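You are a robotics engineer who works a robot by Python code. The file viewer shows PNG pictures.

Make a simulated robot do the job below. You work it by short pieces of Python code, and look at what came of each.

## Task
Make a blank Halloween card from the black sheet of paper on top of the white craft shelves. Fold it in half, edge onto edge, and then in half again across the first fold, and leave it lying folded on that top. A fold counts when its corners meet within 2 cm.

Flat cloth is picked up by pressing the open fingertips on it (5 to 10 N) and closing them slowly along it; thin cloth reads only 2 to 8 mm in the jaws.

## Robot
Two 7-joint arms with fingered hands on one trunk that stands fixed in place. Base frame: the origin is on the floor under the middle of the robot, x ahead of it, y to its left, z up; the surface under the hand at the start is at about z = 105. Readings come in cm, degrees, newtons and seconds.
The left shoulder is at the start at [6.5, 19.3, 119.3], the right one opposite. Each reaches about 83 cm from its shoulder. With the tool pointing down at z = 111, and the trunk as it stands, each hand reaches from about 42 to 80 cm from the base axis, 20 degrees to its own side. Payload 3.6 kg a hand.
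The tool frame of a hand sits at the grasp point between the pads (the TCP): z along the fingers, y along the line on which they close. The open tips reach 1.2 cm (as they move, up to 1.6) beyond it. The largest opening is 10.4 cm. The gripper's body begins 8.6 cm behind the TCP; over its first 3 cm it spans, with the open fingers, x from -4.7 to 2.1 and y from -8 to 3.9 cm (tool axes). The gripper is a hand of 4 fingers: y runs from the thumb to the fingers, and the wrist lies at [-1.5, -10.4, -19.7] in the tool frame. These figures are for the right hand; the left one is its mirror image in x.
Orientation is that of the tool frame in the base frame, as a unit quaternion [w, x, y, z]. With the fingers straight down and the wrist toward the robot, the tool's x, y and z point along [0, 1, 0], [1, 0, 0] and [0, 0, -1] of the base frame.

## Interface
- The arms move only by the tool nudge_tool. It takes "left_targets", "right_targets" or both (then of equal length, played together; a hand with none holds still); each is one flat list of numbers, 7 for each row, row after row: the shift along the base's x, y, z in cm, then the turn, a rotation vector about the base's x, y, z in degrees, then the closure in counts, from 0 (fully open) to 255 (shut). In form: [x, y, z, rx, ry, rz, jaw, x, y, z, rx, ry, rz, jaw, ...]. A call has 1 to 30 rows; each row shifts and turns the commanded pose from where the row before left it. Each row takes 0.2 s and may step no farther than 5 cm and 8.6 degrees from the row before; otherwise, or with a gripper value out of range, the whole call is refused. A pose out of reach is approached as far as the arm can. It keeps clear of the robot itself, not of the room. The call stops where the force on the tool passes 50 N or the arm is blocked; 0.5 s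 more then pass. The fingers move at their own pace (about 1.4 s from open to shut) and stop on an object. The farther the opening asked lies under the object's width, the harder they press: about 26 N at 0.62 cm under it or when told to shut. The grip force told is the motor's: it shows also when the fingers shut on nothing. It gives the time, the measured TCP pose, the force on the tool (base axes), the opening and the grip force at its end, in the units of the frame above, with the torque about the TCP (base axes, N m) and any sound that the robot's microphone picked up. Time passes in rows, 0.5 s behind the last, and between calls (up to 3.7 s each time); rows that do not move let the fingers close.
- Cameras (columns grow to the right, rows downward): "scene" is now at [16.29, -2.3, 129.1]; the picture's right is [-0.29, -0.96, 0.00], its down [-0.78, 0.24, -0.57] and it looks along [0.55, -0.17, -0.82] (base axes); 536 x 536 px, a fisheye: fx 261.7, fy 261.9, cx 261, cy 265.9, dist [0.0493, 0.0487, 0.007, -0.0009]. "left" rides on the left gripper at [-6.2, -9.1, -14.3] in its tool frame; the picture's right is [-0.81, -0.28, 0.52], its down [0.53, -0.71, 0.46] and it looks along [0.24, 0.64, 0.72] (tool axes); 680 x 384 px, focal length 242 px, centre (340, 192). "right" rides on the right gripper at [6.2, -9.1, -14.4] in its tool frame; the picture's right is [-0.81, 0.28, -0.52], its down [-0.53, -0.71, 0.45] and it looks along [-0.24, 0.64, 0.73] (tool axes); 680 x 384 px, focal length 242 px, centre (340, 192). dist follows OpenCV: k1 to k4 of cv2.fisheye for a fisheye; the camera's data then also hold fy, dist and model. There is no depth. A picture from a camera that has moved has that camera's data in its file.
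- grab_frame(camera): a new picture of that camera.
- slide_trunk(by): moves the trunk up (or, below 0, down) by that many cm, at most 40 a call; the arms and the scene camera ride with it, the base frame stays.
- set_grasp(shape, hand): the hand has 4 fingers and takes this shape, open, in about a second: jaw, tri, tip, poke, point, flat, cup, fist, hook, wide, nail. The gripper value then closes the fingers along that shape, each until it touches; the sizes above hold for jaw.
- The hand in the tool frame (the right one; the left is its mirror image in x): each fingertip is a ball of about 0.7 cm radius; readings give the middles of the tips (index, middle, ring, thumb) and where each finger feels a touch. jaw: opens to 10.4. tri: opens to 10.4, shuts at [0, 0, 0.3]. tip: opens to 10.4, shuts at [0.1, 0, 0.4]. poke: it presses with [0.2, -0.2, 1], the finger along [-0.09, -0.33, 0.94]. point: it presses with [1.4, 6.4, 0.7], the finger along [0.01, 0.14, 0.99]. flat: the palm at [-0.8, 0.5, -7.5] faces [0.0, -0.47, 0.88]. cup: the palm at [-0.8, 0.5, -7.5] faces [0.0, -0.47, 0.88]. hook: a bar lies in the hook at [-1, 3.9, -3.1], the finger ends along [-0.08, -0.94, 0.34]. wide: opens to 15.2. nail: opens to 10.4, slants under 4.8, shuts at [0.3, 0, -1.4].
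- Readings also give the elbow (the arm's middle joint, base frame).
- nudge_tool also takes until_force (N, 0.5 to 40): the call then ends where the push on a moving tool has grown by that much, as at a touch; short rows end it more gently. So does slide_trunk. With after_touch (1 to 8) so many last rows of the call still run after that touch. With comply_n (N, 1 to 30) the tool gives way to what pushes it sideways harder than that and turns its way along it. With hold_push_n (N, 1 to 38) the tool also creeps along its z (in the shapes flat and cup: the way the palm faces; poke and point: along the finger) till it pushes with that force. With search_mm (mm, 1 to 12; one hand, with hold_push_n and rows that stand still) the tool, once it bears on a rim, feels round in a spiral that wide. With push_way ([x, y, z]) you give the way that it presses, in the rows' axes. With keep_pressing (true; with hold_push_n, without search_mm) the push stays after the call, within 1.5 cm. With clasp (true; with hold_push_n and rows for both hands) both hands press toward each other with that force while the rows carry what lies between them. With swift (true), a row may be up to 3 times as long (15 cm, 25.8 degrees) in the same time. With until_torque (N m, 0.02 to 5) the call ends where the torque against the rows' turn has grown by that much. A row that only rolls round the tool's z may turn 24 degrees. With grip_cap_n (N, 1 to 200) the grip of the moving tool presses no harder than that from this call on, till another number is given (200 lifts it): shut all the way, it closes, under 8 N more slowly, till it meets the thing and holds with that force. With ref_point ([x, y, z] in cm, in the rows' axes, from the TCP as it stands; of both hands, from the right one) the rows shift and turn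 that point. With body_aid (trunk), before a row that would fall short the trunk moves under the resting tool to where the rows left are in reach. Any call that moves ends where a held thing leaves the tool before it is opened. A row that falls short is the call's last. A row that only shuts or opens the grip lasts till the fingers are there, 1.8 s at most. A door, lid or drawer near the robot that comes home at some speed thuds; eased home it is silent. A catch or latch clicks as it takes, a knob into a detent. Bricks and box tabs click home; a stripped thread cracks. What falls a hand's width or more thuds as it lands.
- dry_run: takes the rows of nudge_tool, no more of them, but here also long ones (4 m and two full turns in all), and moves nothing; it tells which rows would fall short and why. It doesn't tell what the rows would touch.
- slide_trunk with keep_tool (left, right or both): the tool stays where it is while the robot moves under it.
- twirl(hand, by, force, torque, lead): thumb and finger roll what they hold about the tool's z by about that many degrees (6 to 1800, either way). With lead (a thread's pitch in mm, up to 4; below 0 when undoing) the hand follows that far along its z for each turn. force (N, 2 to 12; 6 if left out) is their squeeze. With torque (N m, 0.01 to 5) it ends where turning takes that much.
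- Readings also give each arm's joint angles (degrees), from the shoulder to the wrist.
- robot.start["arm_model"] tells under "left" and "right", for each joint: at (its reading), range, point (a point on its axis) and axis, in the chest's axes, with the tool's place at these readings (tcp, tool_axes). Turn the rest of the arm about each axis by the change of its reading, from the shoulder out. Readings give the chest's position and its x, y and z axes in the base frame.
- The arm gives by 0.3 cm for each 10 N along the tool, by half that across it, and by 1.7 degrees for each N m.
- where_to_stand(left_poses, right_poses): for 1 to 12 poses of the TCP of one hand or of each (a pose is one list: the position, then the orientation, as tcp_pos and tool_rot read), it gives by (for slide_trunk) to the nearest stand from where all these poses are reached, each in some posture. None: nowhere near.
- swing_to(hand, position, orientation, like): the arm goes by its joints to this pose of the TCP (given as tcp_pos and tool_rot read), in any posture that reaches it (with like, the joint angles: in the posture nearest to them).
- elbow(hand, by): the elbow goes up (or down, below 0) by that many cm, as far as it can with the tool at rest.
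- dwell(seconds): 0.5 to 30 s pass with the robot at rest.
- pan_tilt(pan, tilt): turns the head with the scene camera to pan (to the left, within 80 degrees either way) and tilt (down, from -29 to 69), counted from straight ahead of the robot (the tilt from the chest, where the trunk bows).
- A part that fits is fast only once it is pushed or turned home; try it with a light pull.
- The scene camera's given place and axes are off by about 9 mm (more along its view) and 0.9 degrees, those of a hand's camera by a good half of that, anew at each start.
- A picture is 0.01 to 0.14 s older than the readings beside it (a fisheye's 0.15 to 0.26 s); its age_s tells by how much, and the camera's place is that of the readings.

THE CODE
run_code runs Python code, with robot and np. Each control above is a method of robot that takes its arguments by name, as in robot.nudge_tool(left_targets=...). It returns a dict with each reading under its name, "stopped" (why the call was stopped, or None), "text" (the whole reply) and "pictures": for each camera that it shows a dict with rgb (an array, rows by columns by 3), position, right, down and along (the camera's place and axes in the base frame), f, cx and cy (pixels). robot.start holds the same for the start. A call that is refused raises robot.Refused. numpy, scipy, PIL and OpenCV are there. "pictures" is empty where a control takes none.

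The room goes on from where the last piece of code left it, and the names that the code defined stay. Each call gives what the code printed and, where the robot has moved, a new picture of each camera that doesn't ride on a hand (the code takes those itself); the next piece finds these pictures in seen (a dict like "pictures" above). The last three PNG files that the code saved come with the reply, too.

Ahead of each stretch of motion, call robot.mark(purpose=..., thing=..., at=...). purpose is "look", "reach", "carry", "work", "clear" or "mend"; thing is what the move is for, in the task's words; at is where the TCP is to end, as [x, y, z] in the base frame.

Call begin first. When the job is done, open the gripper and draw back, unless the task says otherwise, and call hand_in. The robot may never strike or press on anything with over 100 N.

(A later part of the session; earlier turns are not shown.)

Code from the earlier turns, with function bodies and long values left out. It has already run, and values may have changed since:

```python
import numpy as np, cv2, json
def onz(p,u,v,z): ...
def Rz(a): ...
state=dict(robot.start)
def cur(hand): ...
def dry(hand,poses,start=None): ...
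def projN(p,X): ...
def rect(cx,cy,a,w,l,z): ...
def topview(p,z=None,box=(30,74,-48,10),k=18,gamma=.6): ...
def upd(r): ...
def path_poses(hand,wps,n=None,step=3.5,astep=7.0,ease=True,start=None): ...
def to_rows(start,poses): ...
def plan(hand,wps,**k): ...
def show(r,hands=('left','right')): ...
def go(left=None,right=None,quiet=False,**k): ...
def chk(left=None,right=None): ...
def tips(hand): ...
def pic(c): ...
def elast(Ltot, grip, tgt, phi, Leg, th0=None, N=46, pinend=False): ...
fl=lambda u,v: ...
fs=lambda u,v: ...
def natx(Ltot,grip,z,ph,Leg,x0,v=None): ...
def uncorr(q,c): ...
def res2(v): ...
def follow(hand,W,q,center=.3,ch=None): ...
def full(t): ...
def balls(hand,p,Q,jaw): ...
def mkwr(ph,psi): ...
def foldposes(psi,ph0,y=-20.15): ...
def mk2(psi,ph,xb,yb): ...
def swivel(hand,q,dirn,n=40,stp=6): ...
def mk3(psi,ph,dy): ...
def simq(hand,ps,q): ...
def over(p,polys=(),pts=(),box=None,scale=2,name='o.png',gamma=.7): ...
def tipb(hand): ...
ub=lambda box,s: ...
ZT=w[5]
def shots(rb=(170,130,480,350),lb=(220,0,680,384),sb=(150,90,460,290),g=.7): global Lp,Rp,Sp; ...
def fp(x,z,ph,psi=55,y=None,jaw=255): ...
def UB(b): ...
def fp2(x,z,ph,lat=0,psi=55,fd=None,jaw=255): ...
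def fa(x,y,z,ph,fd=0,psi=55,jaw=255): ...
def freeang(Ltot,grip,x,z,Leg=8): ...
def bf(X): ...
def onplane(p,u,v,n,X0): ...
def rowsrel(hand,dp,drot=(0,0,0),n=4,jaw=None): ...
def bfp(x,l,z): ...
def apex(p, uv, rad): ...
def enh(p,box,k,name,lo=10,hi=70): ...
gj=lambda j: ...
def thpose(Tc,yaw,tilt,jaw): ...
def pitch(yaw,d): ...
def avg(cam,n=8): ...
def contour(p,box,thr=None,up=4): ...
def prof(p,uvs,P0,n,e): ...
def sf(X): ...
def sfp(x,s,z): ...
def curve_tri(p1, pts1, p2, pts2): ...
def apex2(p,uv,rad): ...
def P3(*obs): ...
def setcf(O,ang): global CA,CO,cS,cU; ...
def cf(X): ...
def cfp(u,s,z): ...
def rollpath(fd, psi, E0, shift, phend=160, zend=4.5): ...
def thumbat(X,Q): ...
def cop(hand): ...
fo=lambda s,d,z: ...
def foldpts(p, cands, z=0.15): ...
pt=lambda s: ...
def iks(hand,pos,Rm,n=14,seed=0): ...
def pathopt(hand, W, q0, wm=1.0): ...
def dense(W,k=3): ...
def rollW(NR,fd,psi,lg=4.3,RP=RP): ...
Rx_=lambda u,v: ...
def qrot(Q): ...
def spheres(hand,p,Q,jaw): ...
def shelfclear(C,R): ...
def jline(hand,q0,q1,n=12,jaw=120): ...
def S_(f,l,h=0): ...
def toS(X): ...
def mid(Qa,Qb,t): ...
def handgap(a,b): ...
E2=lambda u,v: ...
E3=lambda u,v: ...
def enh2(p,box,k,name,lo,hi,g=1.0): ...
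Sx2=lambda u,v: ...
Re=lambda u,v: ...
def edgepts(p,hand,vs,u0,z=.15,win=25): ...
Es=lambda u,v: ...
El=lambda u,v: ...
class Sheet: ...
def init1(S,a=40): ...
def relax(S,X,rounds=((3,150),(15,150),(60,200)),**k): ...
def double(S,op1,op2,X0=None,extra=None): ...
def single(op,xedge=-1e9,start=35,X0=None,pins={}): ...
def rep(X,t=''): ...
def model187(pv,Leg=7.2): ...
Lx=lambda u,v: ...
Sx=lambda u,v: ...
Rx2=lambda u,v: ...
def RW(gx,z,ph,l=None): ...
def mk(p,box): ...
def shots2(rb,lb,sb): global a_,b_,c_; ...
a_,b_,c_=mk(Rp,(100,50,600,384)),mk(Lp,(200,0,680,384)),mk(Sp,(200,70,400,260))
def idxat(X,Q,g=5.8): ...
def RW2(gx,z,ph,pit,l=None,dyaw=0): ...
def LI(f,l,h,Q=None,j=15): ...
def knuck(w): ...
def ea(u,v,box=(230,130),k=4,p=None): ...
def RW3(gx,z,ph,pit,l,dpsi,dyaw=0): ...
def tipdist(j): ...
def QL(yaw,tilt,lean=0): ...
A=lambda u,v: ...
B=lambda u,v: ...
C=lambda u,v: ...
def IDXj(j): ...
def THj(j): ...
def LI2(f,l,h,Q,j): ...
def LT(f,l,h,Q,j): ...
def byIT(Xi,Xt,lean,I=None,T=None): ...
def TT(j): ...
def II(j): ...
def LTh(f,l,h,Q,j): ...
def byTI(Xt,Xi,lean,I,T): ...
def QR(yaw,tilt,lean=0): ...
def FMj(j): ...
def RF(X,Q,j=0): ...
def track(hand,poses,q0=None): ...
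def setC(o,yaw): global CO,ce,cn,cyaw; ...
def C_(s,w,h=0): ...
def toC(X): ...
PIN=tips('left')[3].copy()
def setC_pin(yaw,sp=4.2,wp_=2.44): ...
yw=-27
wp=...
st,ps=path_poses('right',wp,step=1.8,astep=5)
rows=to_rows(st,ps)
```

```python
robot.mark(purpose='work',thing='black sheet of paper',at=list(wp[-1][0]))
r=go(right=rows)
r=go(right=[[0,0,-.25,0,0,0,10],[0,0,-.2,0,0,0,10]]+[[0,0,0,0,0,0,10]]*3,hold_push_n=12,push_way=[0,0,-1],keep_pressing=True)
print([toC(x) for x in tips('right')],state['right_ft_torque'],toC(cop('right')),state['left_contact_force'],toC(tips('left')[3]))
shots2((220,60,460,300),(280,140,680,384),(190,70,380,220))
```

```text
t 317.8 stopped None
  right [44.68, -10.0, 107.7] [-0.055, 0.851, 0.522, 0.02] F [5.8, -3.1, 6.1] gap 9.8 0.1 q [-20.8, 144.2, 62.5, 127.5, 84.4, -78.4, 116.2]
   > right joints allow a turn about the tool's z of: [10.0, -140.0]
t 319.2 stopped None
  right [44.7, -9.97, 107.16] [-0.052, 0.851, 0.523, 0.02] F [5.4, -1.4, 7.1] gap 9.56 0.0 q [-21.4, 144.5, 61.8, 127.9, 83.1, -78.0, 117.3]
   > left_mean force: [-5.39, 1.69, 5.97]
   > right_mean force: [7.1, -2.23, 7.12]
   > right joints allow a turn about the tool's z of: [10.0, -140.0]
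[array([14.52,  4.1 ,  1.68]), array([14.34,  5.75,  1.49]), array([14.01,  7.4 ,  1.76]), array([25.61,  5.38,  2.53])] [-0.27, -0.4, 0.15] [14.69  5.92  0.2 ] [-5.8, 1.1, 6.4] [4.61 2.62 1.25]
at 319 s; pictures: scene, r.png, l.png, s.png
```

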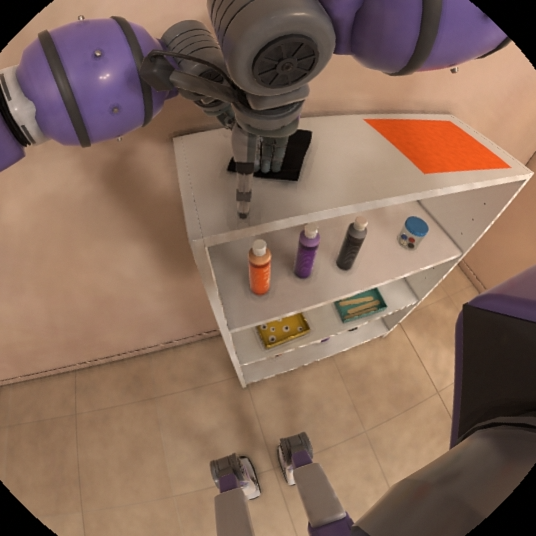

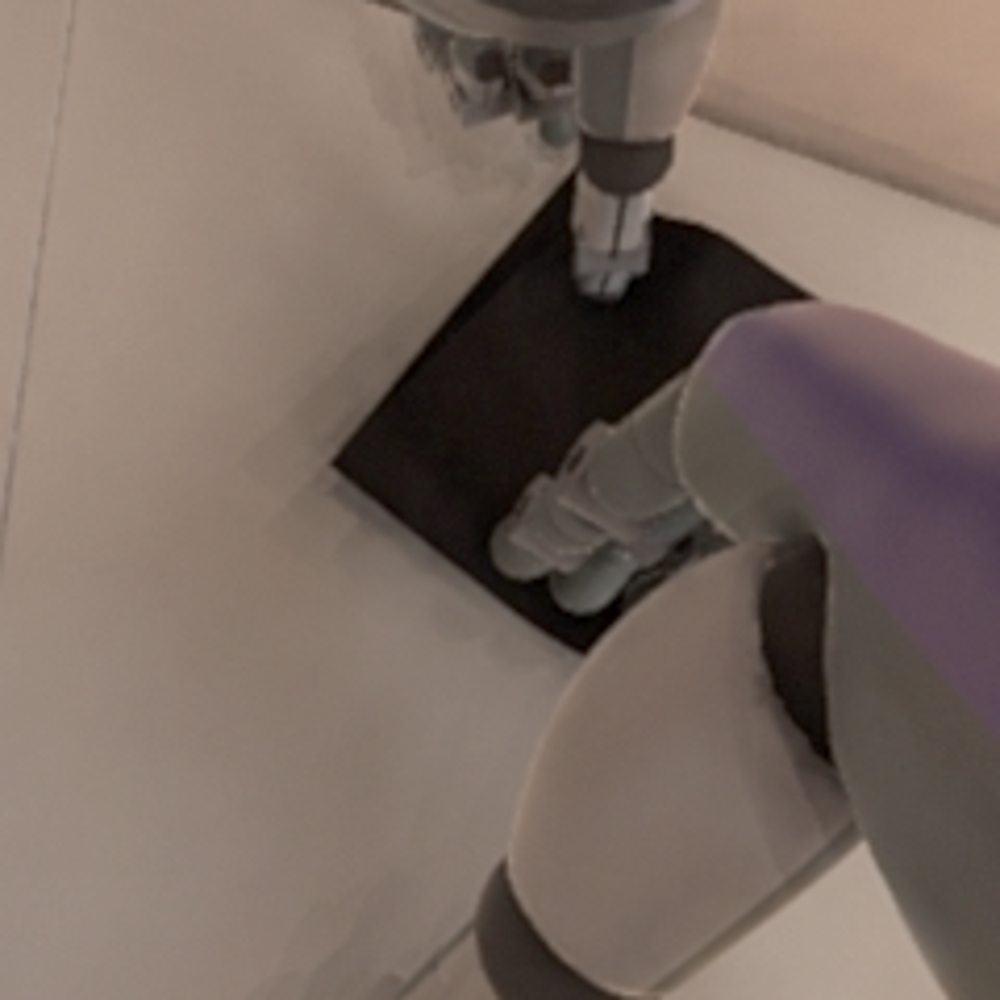

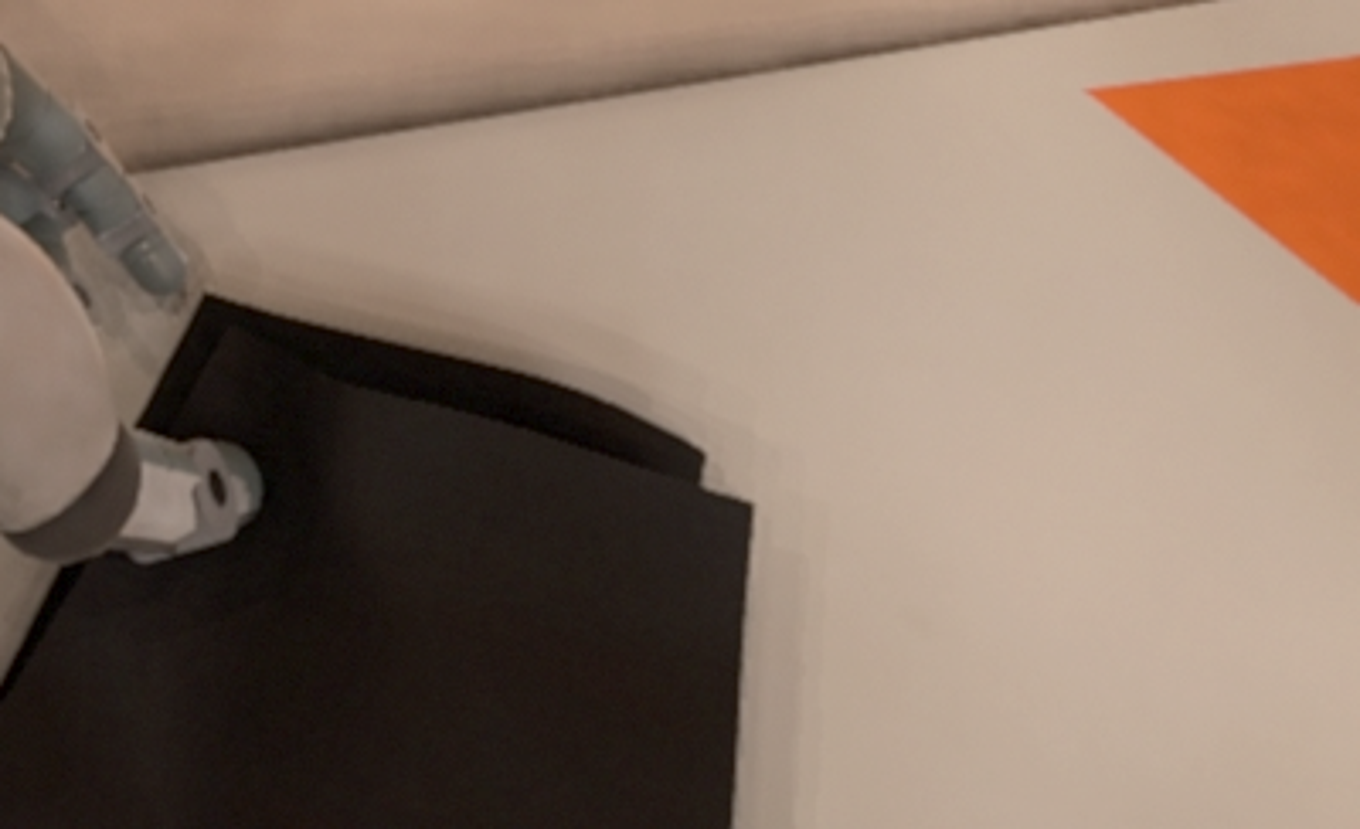

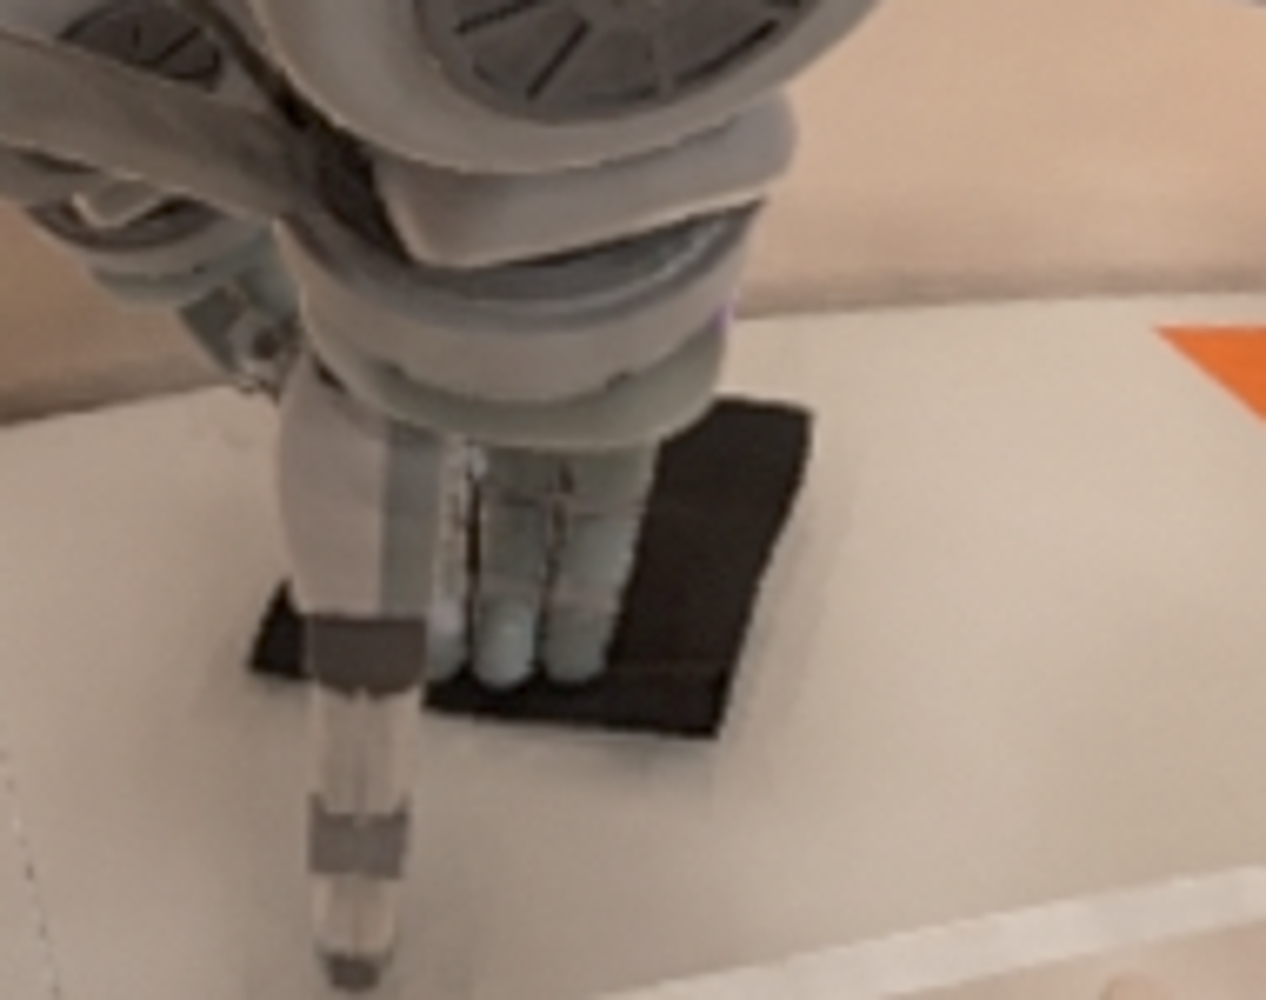

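```python
for nm,obs in [('NL',[b_(753,505),c_(813,412)]),('apexL',[a_(331,463),c_(248,668)])]:
    X,e=P3(*obs); print(nm,toC(X),e)
for nm,o in [('FR',b_(205,292)),('FL',b_(228,327)),('NR',b_(705,455)),('right',b_(733,825)),('apex',a_(450,560)),('apex',a_(520,615)),('apex',a_(585,655)),('apex',c_(430,710)),('apex',c_(575,724)),('apexR',c_(717,738))]:
    print(nm,[toC(onz(*o,ZT+h)) for h in (0.3,.7,1.1,2)])
Ra=avg('right'); Sa=avg('scene')
enh2(Ra,(285,140,385,230),10,'r.png',5,110,.8); enh2(Sa,(220,150,310,195),14,'s.png',5,140,.8)
for X in tips('right')[:3]: print(((projN(Ra,X)-[285,140]+.5)*10).round(),((projN(Sa,X)-[220,150]+.5)*14).round())
```

```text
NL [ 2.77 11.72  3.02] [0.06, 0.06]
apexL [15.18 -0.23  0.89] [0.0, 0.0]
FR [array([-0.02,  0.46,  0.3 ]), array([0.23, 0.57, 0.7 ]), array([0.48, 0.67, 1.1 ]), array([1.04, 0.92, 2.  ])]
FL [array([0.76, 1.34, 0.3 ]), array([0.99, 1.43, 0.7 ]), array([1.23, 1.52, 1.1 ]), array([1.75, 1.72, 2.  ])]
NR [array([ 0.49, 11.98,  0.3 ]), array([ 0.73, 11.82,  0.7 ]), array([ 0.97, 11.67,  1.1 ]), array([ 1.5 , 11.32,  2.  ])]
right [array([ 7.01, 12.21,  0.3 ]), array([ 7.1 , 12.04,  0.7 ]), array([ 7.18, 11.88,  1.1 ]), array([ 7.38, 11.52,  2.  ])]
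apex [array([15.18,  3.04,  0.3 ]), array([15.47,  2.99,  0.7 ]), array([15.76,  2.94,  1.1 ]), array([16.41,  2.83,  2.  ])]
apex [array([15.41,  4.98,  0.3 ]), array([15.69,  4.89,  0.7 ]), array([15.97,  4.8 ,  1.1 ]), array([16.61,  4.59,  2.  ])]
apex [array([15.36,  6.72,  0.3 ]), array([15.64,  6.59,  0.7 ]), array([15.93,  6.45,  1.1 ]), array([16.57,  6.16,  2.  ])]
apex [array([15.24,  4.19,  0.3 ]), array([15.8 ,  4.33,  0.7 ]), array([16.35,  4.48,  1.1 ]), array([17.6,  4.8,  2. ])]
apex [array([15.06,  7.58,  0.3 ]), array([15.62,  7.67,  0.7 ]), array([16.18,  7.76,  1.1 ]), array([17.43,  7.96,  2.  ])]
apexR [array([14.81, 10.86,  0.3 ]), array([15.38, 10.89,  0.7 ]), array([15.94, 10.92,  1.1 ]), array([17.2, 11. ,  2. ])]
[621. 487.] [490. 232.]
[768. 582.] [640. 255.]
[940. 640.] [794. 237.]
at 319 s; pictures: r.png, s.png
```

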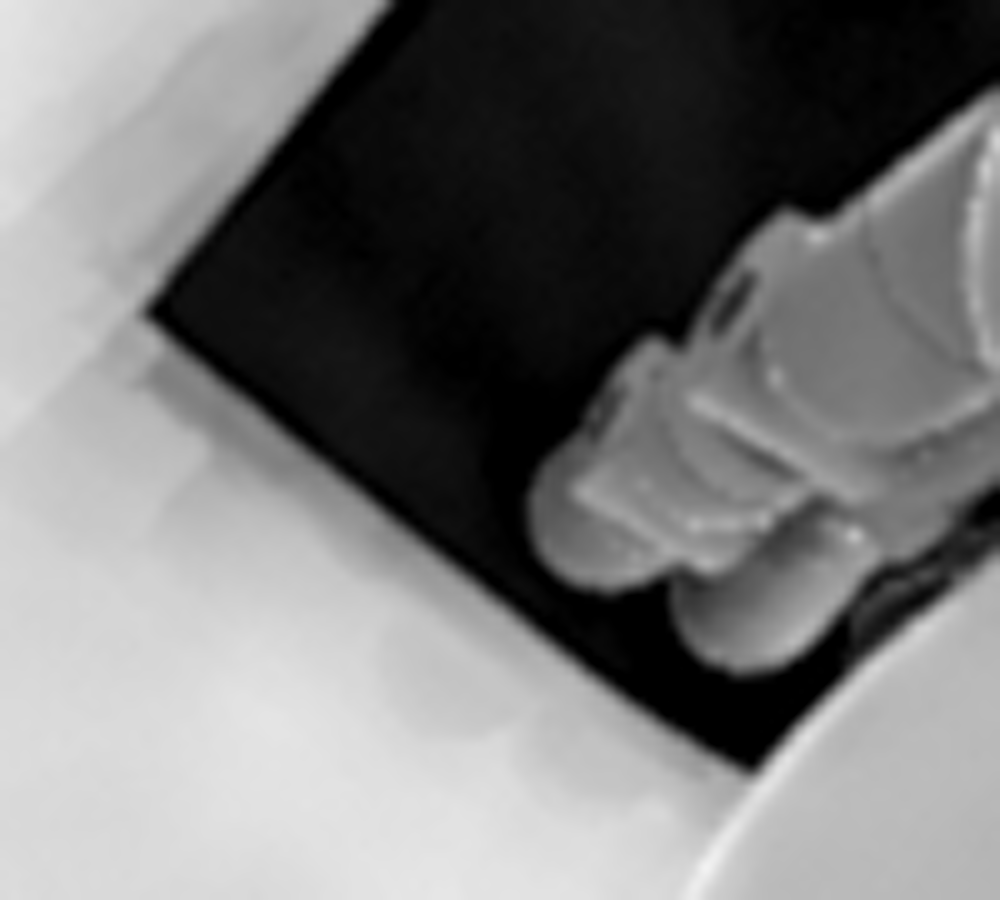

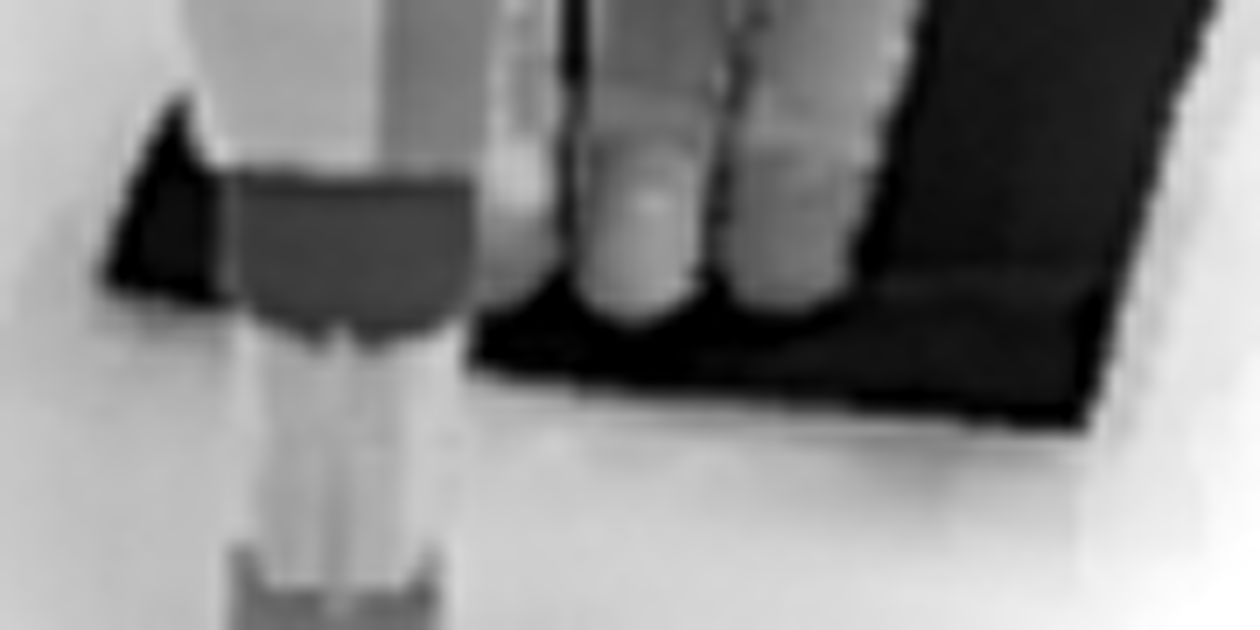

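```python
r=upd(robot.dwell(seconds=0.5)); print(state['right_mean force'],state['left_mean force'],[toC(x) for x in tips('right')],toC(tips('left')[3]))
pr,Qr=cur('right'); Pn=PIN.copy(); F0=tips('right')[1]; rad=(F0-Pn)*[1,1,0]; ru=rad/np.linalg.norm(rad)
poses=[]; n=11
for i in range(1,n+1):
    u=np.clip((i-1.5)/(n-1.5),0,1); u=.5*u+.5*(3*u*u-2*u**3); R=Rz(27*u); p=pr-ru*0.75*min(1,i/2)
    poses.append((Pn+R@(p-Pn),R@Qr,10))
rows=to_rows((pr,Qr),poses); print(full(chk(right=rows)),min(handgap((*cur('left'),158),w)[0] for w in poses))
robot.mark(purpose='work',thing='black sheet of paper',at=list(poses[-1][0]))
r=go(right=rows,hold_push_n=12,push_way=[0,0,-1],keep_pressing=True)
setC_pin(-5); print([toC(x) for x in tips('right')],state['left_contact_force'],toC(tips('left')[3]))
shots2((220,40,460,280),(280,140,680,384),(190,70,380,220))
```

```text
[5.93, -0.77, 8.23] [-5.74, 2.01, 6.33] [array([14.76,  4.06,  1.37]), array([14.34,  5.75,  1.32]), array([13.88,  7.3 ,  1.57]), array([25.62,  5.39,  2.34])] [4.47 2.63 1.29]
every row is in reach 1.9
t 322.5 stopped None
  right [44.22, -16.9, 106.81] [-0.052, 0.703, 0.709, 0.006] F [-1.1, 2.5, 11.2] gap 9.39 0.2 q [-18.3, 120.8, 56.3, 132.2, 79.6, -64.7, 75.3]
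   > right joints allow a turn about the tool's z of: [50.0, -170.0]
[array([13.63,  3.88,  1.45]), array([13.68,  5.56,  1.11]), array([13.38,  7.1 ,  1.28]), array([25.07,  5.54,  2.17])] [1.0, -0.2, 6.3] [4.11 2.26 1.32]
at 323 s; pictures: scene, r.png, l.png, s.png
```

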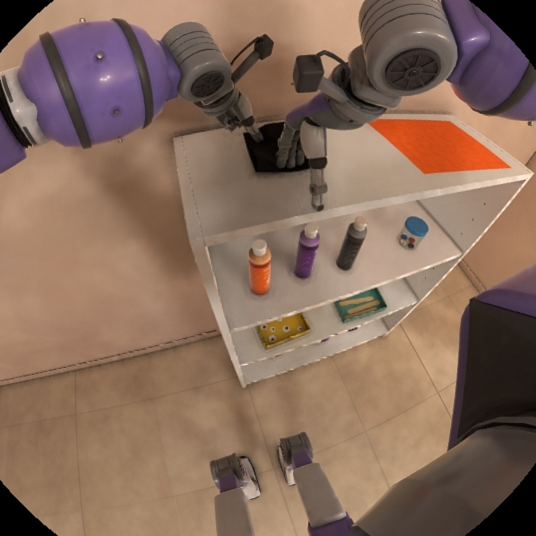

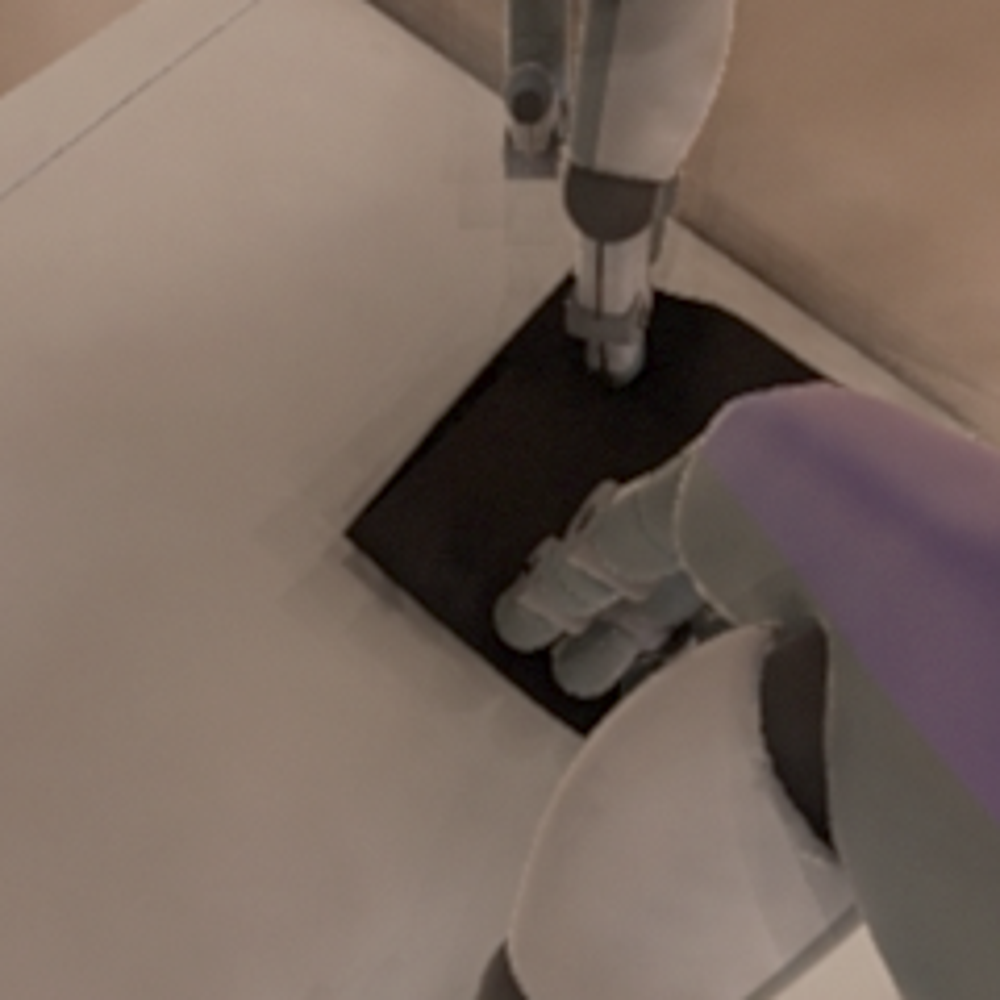

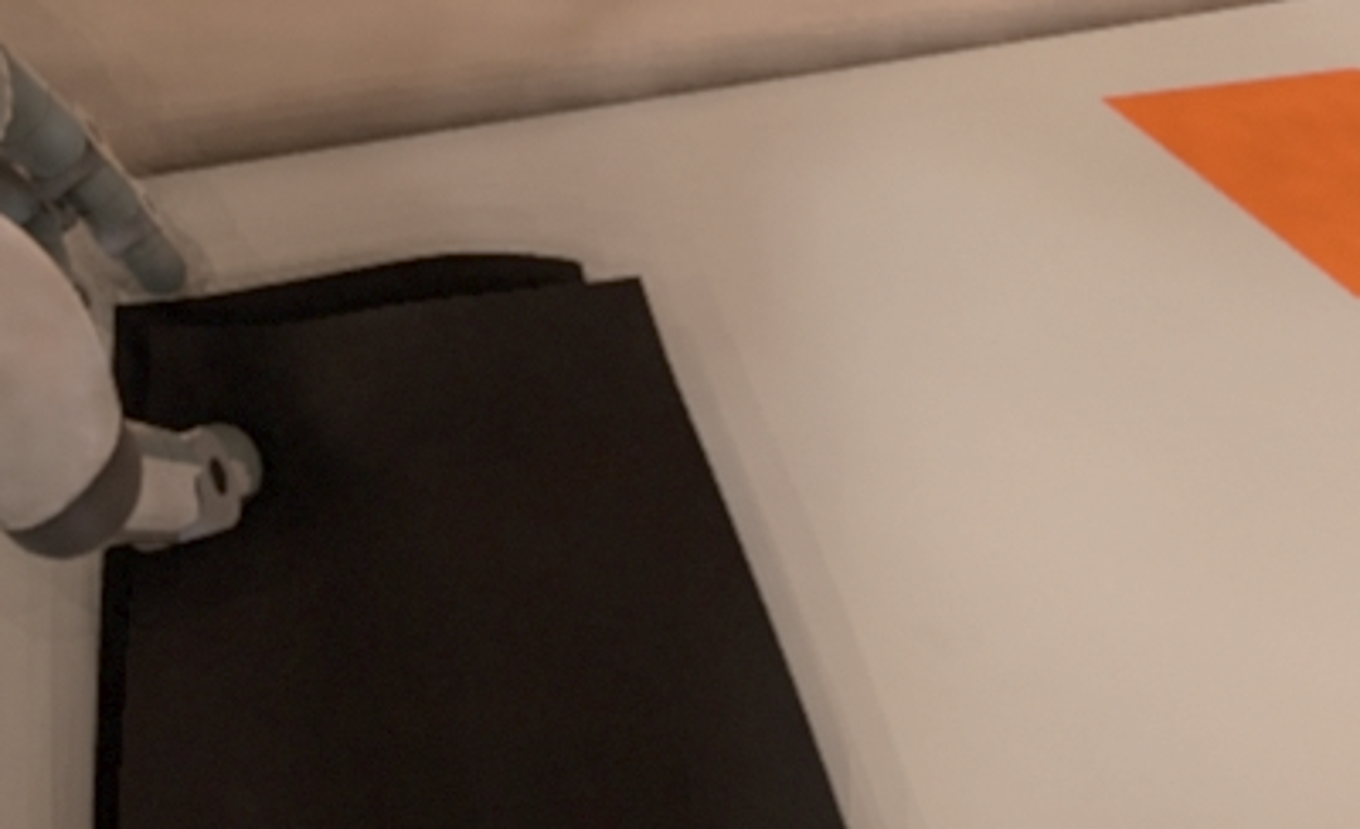

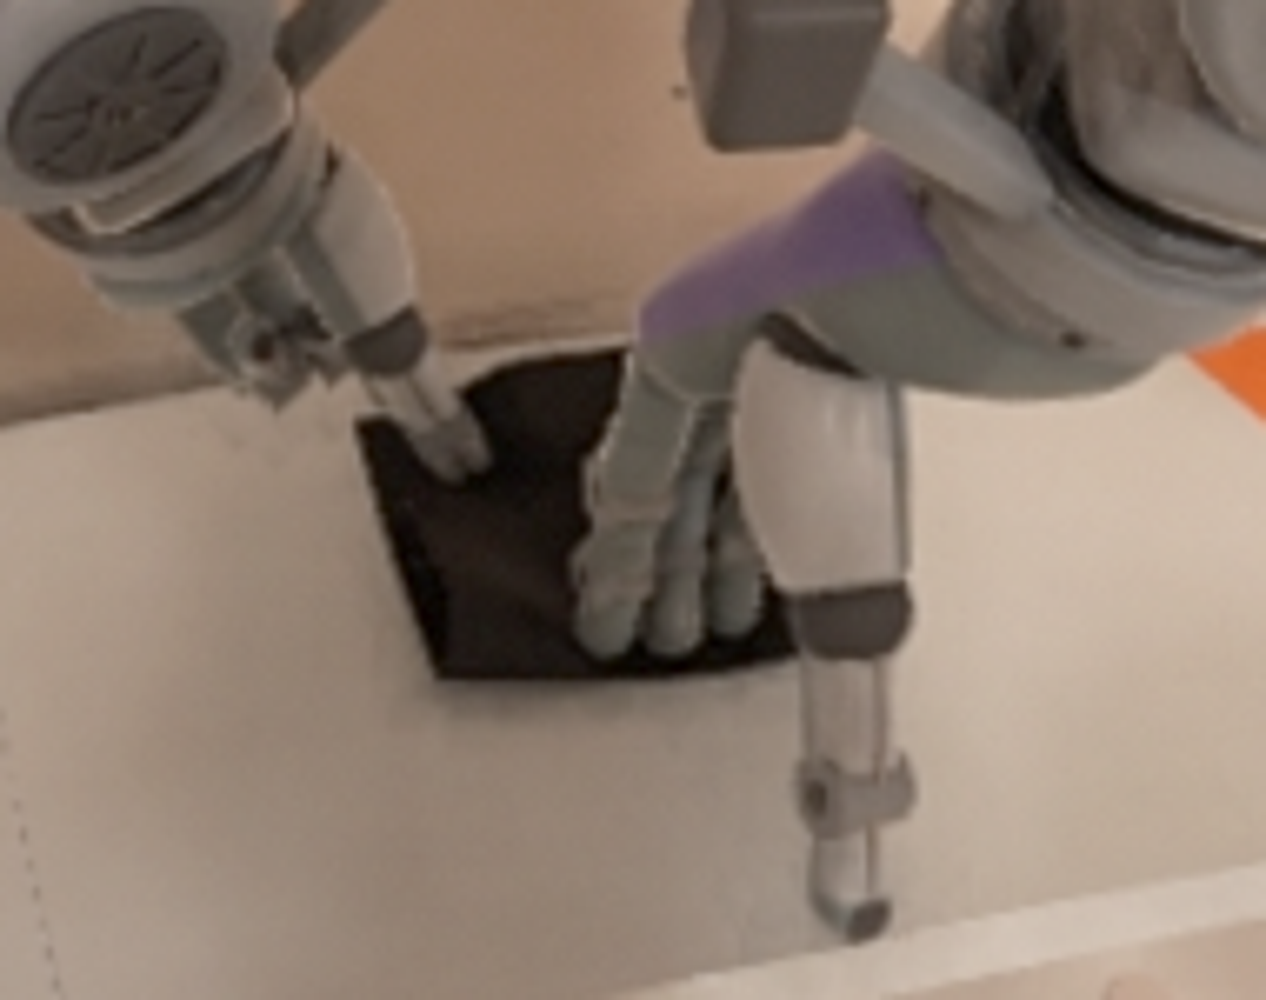

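```python
for nm,obs in [('apexL',[a_(344,535),c_(438,679)]),('FR',[a_(572,272),b_(115,305),c_(355,422)])]:
    X,e=P3(*obs); print(nm,toC(X),e)
for nm,o in [('FL',b_(150,328)),('NR',b_(582,265)),('NL',b_(640,278)),('right',b_(845,825)),('left',b_(94,825)),('apex',a_(430,612)),('apex',a_(520,688)),('apex',a_(585,737)),('apex',c_(560,679)),('apex',c_(700,675)),('apex',c_(795,660))]:
    print(nm,[toC(onz(*o,ZT+h)) for h in (0.3,.7,1.1,2,3)])
```

```text
apexL [14.43 -0.43  0.8 ] [0.02, 0.02]
FR [-0.6   0.09 -0.15] [0.57, 0.25, 0.4]
FL [array([0.23, 0.83, 0.3 ]), array([0.48, 0.86, 0.7 ]), array([0.74, 0.88, 1.1 ]), array([1.31, 0.94, 2.  ]), array([1.95, 1.  , 3.  ])]
NR [array([-0.42, 11.88,  0.3 ]), array([-0.15, 11.65,  0.7 ]), array([ 0.12, 11.42,  1.1 ]), array([ 0.73, 10.9 ,  2.  ]), array([ 1.41, 10.33,  3.  ])]
NL [array([ 0.13, 13.14,  0.3 ]), array([ 0.39, 12.88,  0.7 ]), array([ 0.65, 12.62,  1.1 ]), array([ 1.23, 12.04,  2.  ]), array([ 1.87, 11.39,  3.  ])]
right [array([10.85, 11.69,  0.3 ]), array([10.86, 11.47,  0.7 ]), array([10.87, 11.24,  1.1 ]), array([10.89, 10.73,  2.  ]), array([10.92, 10.17,  3.  ])]
left [array([ 9.76, -0.49,  0.3 ]), array([ 9.8 , -0.44,  0.7 ]), array([ 9.83, -0.38,  1.1 ]), array([ 9.91, -0.26,  2.  ]), array([10.  , -0.12,  3.  ])]
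apex [array([14.45,  2.01,  0.3 ]), array([14.76,  1.98,  0.7 ]), array([15.06,  1.95,  1.1 ]), array([15.74,  1.89,  2.  ]), array([16.49,  1.83,  3.  ])]
apex [array([14.76,  4.55,  0.3 ]), array([15.06,  4.47,  0.7 ]), array([15.35,  4.38,  1.1 ]), array([16.01,  4.19,  2.  ]), array([16.75,  3.98,  3.  ])]
apex [array([14.86,  6.36,  0.3 ]), array([15.15,  6.23,  0.7 ]), array([15.44,  6.1 ,  1.1 ]), array([16.1 ,  5.82,  2.  ]), array([16.83,  5.51,  3.  ])]
apex [array([14.34,  2.53,  0.3 ]), array([14.92,  2.36,  0.7 ]), array([15.49,  2.2 ,  1.1 ]), array([16.78,  1.84,  2.  ]), array([18.21,  1.43,  3.  ])]
apex [array([14.84,  5.88,  0.3 ]), array([15.41,  5.66,  0.7 ]), array([15.97,  5.44,  1.1 ]), array([17.24,  4.95,  2.  ]), array([18.66,  4.4 ,  3.  ])]
apex [array([14.63,  8.4 ,  0.3 ]), array([15.19,  8.14,  0.7 ]), array([15.76,  7.88,  1.1 ]), array([17.04,  7.29,  2.  ]), array([18.46,  6.64,  3.  ])]
at 323 s; pictures: none, as the robot has not moved
```

```python
def dab(target,Q,j=10,F=15,lift=1.6,hand='right',nhold=5,via=None,check=True,hpre=1.75):
    p,Qc=cur(hand); Fz=max(0,state[hand+'_contact_force'][2]); off=np.array([0,0,.03*Fz])
    w=RF(np.array(target)+[0,0,hpre],Q,j)
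    wp=[(p+[0,0,lift]+(w[0]-p)*[.15,.15,0],Qc,j)]+(via or [])+[(w[0]+[0,0,lift-.5]+(p-w[0])*[.08,.08,0],Q,j),w]
    st,ps=path_poses(hand,wp,step=1.8,astep=7); rows=to_rows((p-off,Qc),ps)
    t=full(chk(right=rows)); g=min(handgap((*cur('left'),158),x)[0] for x in ps); print(len(rows),t,g)
    assert 'every row' in t and g>0.8
    robot.mark(purpose='work',thing='black sheet of paper',at=list(w[0]))
    go(right=rows,quiet=True)
    r=go(right=[[0,0,-.45,0,0,0,j],[0,0,-.35,0,0,0,j]]+[[0,0,0,0,0,0,j]]*nhold,hold_push_n=F,push_way=[0,0,-1],keep_pressing=True,quiet=True)
    print(r['time'],r['stopped'],state['right_mean force'],state['left_mean force'],[toC(x) for x in tips('right')[:3]])
dab(C_(14.1,2.0),QR(-9,-6,6))
shots2((220,60,460,300),(280,140,680,384),(190,70,380,220))
```

```text
6 every row is in reach 2.2
326.5 None [-1.58, -2.01, 13.96] [0.65, 0.36, 6.03] [array([14.11,  0.44,  1.29]), array([14.23,  2.01,  1.11]), array([14.07,  3.7 ,  1.3 ])]
at 326 s; pictures: scene, r.png, l.png, s.png
```

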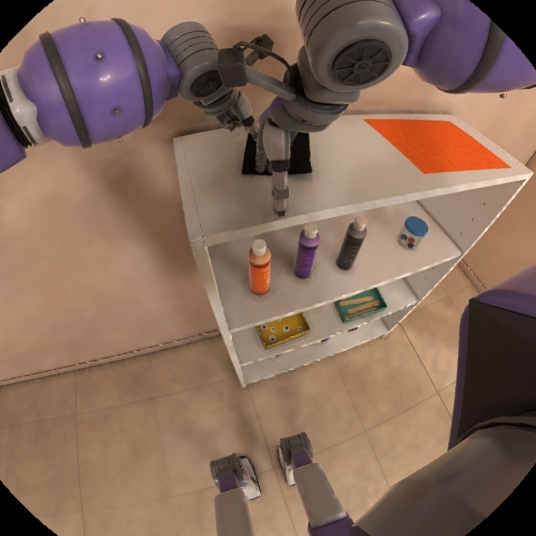

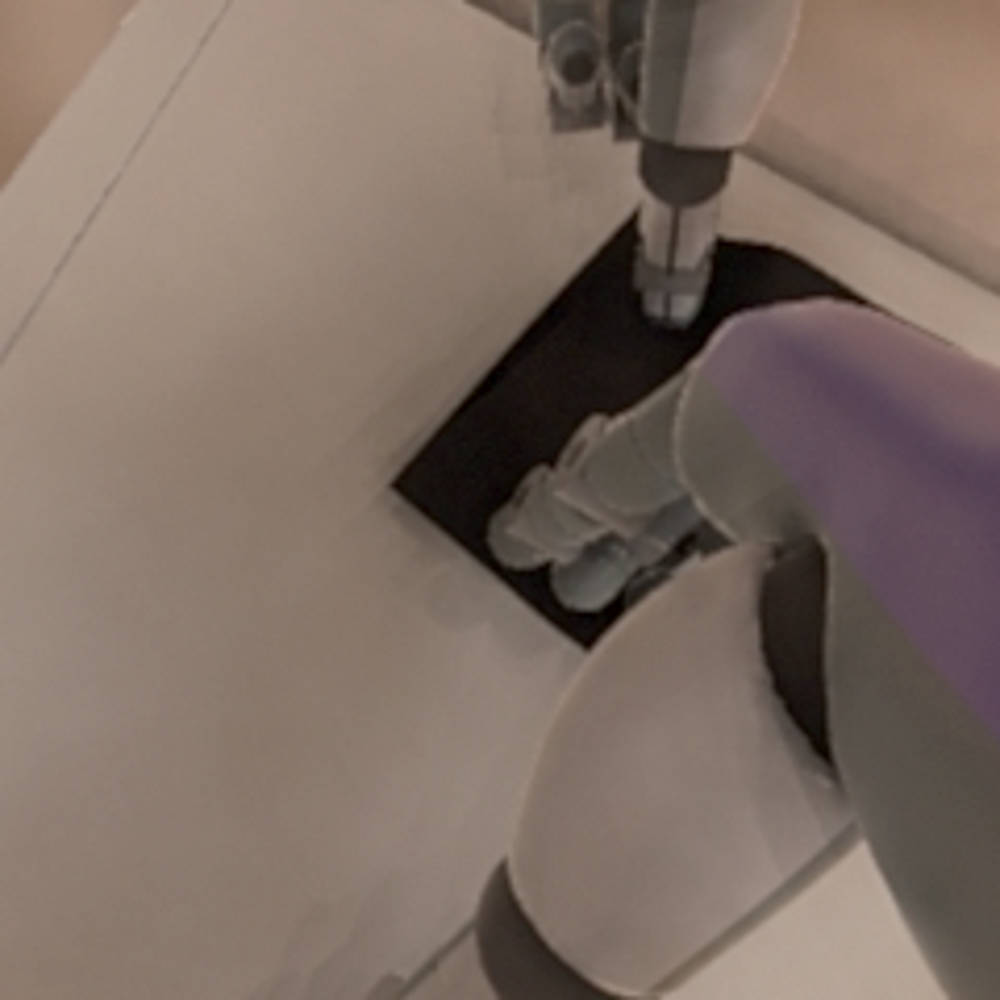

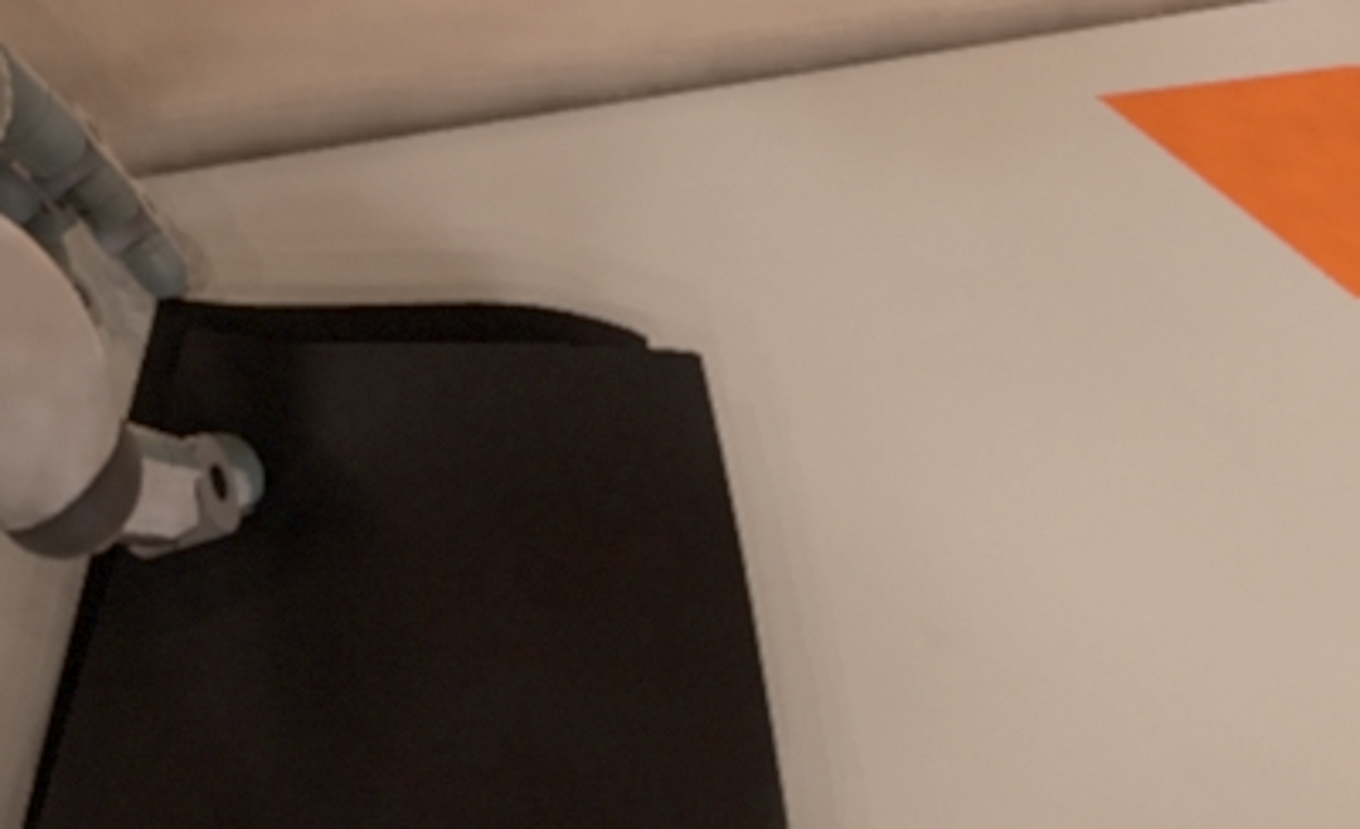

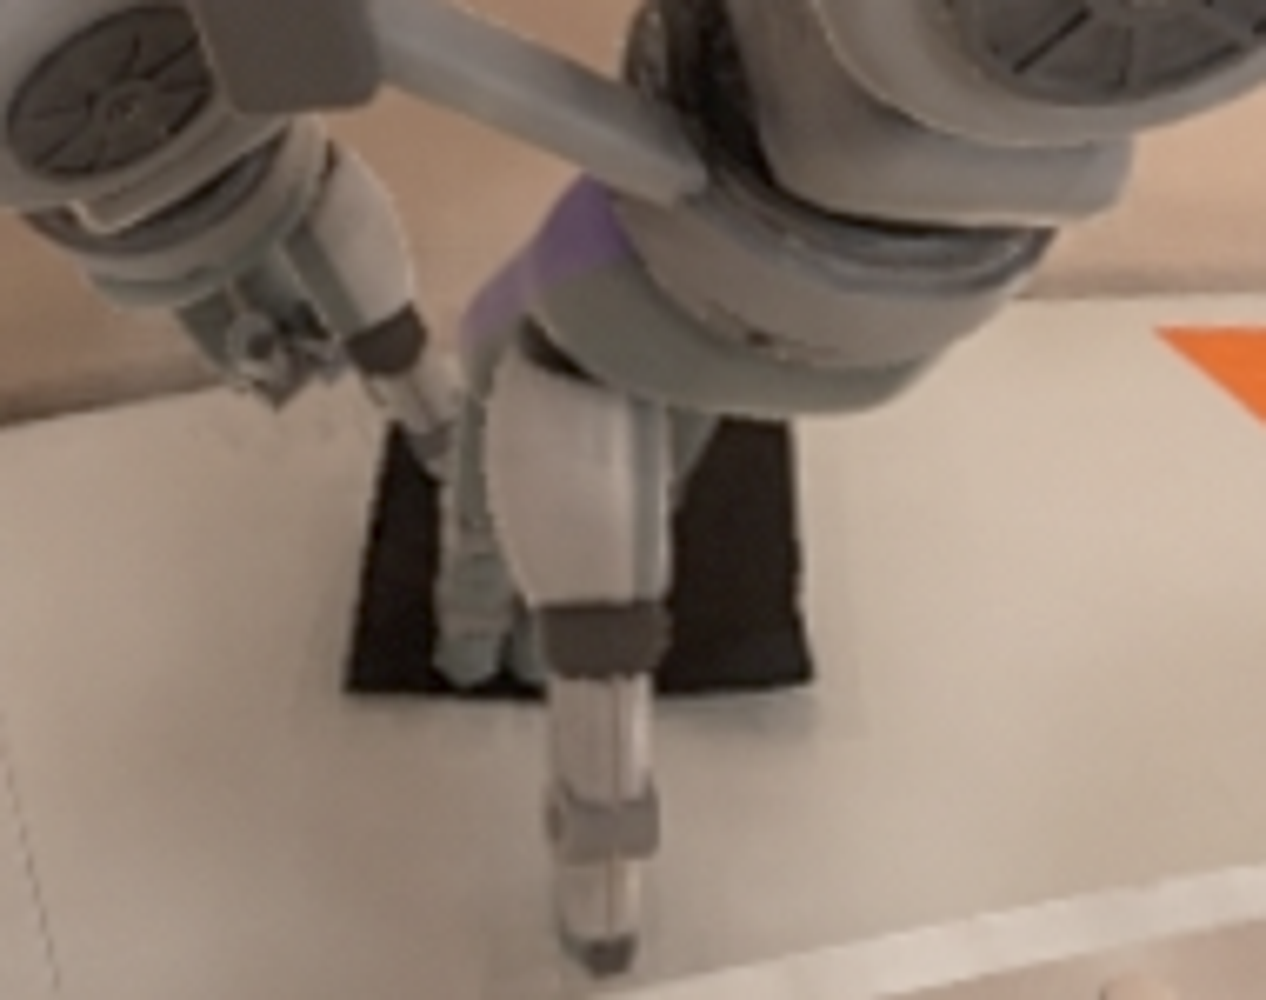

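```python
setC_pin(-17)
for nm,obs in [('apexL',[a_(390,486),c_(343,692)])]:
    X,e=P3(*obs); print(nm,toC(X),e)
for nm,o in [('FR',b_(158,298)),('FL',b_(190,330)),('NR',b_(647,340)),('NL',b_(700,354)),('right',b_(788,825)),('left',b_(22,825)),('apex',a_(480,565)),('apex',a_(585,652)),('apex',c_(660,699)),('apexR',c_(816,683)),('right',c_(800,590))]:
    print(nm,[toC(onz(*o,ZT+h)) for h in (0.3,.7,1.1,2,3)])
print([toC(x) for x in tips('right')[:3]])
```

```text
apexL [14.68 -0.46  0.4 ] [0.01, 0.01]
FR [array([-0.33,  0.18,  0.3 ]), array([-0.06,  0.26,  0.7 ]), array([0.2 , 0.33, 1.1 ]), array([0.8, 0.5, 2. ]), array([1.46, 0.69, 3.  ])]
FL [array([0.52, 1.11, 0.3 ]), array([0.77, 1.16, 0.7 ]), array([1.01, 1.22, 1.1 ]), array([1.57, 1.34, 2.  ]), array([2.18, 1.47, 3.  ])]
NR [array([-0.23, 11.86,  0.3 ]), array([ 0.04, 11.67,  0.7 ]), array([ 0.3 , 11.48,  1.1 ]), array([ 0.89, 11.04,  2.  ]), array([ 1.55, 10.55,  3.  ])]
NL [array([ 0.04, 12.97,  0.3 ]), array([ 0.3 , 12.75,  0.7 ]), array([ 0.56, 12.53,  1.1 ]), array([ 1.13, 12.04,  2.  ]), array([ 1.78, 11.49,  3.  ])]
right [array([ 8.82, 11.99,  0.3 ]), array([ 8.87, 11.79,  0.7 ]), array([ 8.92, 11.59,  1.1 ]), array([ 9.04, 11.15,  2.  ]), array([ 9.18, 10.66,  3.  ])]
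left [array([10.28, -0.42,  0.3 ]), array([10.3 , -0.33,  0.7 ]), array([10.32, -0.24,  1.1 ]), array([10.36, -0.04,  2.  ]), array([10.41,  0.19,  3.  ])]
apex [array([14.91,  2.16,  0.3 ]), array([15.19,  2.12,  0.7 ]), array([15.47,  2.09,  1.1 ]), array([16.11,  2.01,  2.  ]), array([16.81,  1.93,  3.  ])]
apex [array([15.14,  5.15,  0.3 ]), array([15.42,  5.05,  0.7 ]), array([15.7 ,  4.95,  1.1 ]), array([16.32,  4.72,  2.  ]), array([17.02,  4.47,  3.  ])]
apex [array([14.95,  7.  ,  0.3 ]), array([15.53,  6.92,  0.7 ]), array([16.12,  6.85,  1.1 ]), array([17.42,  6.67,  2.  ]), array([18.88,  6.47,  3.  ])]
apexR [array([14.17, 10.86,  0.3 ]), array([14.76, 10.72,  0.7 ]), array([15.35, 10.58,  1.1 ]), array([16.69, 10.25,  2.  ]), array([18.18,  9.9 ,  3.  ])]
right [array([ 9.84, 11.12,  0.3 ]), array([10.5 , 10.97,  0.7 ]), array([11.17, 10.82,  1.1 ]), array([12.67, 10.49,  2.  ]), array([14.34, 10.12,  3.  ])]
[array([14.31,  2.54,  1.29]), array([14.1 ,  4.11,  1.11]), array([13.59,  5.72,  1.3 ])]
at 326 s; pictures: none, as the robot has not moved
```

```python
setC_pin(-18.5)
def hop(w,lift=4.5,j=10,hand='right',mid=None):
    p,Qc=cur(hand); Fz=max(0,state[hand+'_contact_force'][2]); off=np.array([0,0,.03*Fz])
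    wp=[(p+[0,0,lift],Qc,j)]+(mid or [])+[w]
    st,ps=path_poses(hand,wp,step=2.4,astep=7); rows=to_rows((p-off,Qc),ps)
    t=full(chk(right=rows)); g=min(handgap((*cur('left'),158),x)[0] for x in ps); print(len(rows),t,g)
    assert 'every row' in t and g>0.8
    return rows
w=RF(C_(14.3,8.9,6.0),QR(-17,-6,6),10)
rows=hop(w,lift=4.0)
robot.mark(purpose='reach',thing='black sheet of paper',at=list(w[0]))
r=go(right=rows)
shots2((180,60,460,320),(280,140,680,384),(190,70,380,220))
```

```text
5 every row is in reach 1.0
t 328.0 stopped None
  right [42.67, -15.82, 111.54] [-0.09, 0.8, 0.594, 0.003] F [0.2, 0.2, 0.3] gap 9.67 0.1 q [-9.6, 127.5, 57.6, 129.7, 92.7, -73.9, 90.8]
   > right joints allow a turn about the tool's z of: [70.0, -200.0]
at 328 s; pictures: scene, r.png, l.png, s.png
```

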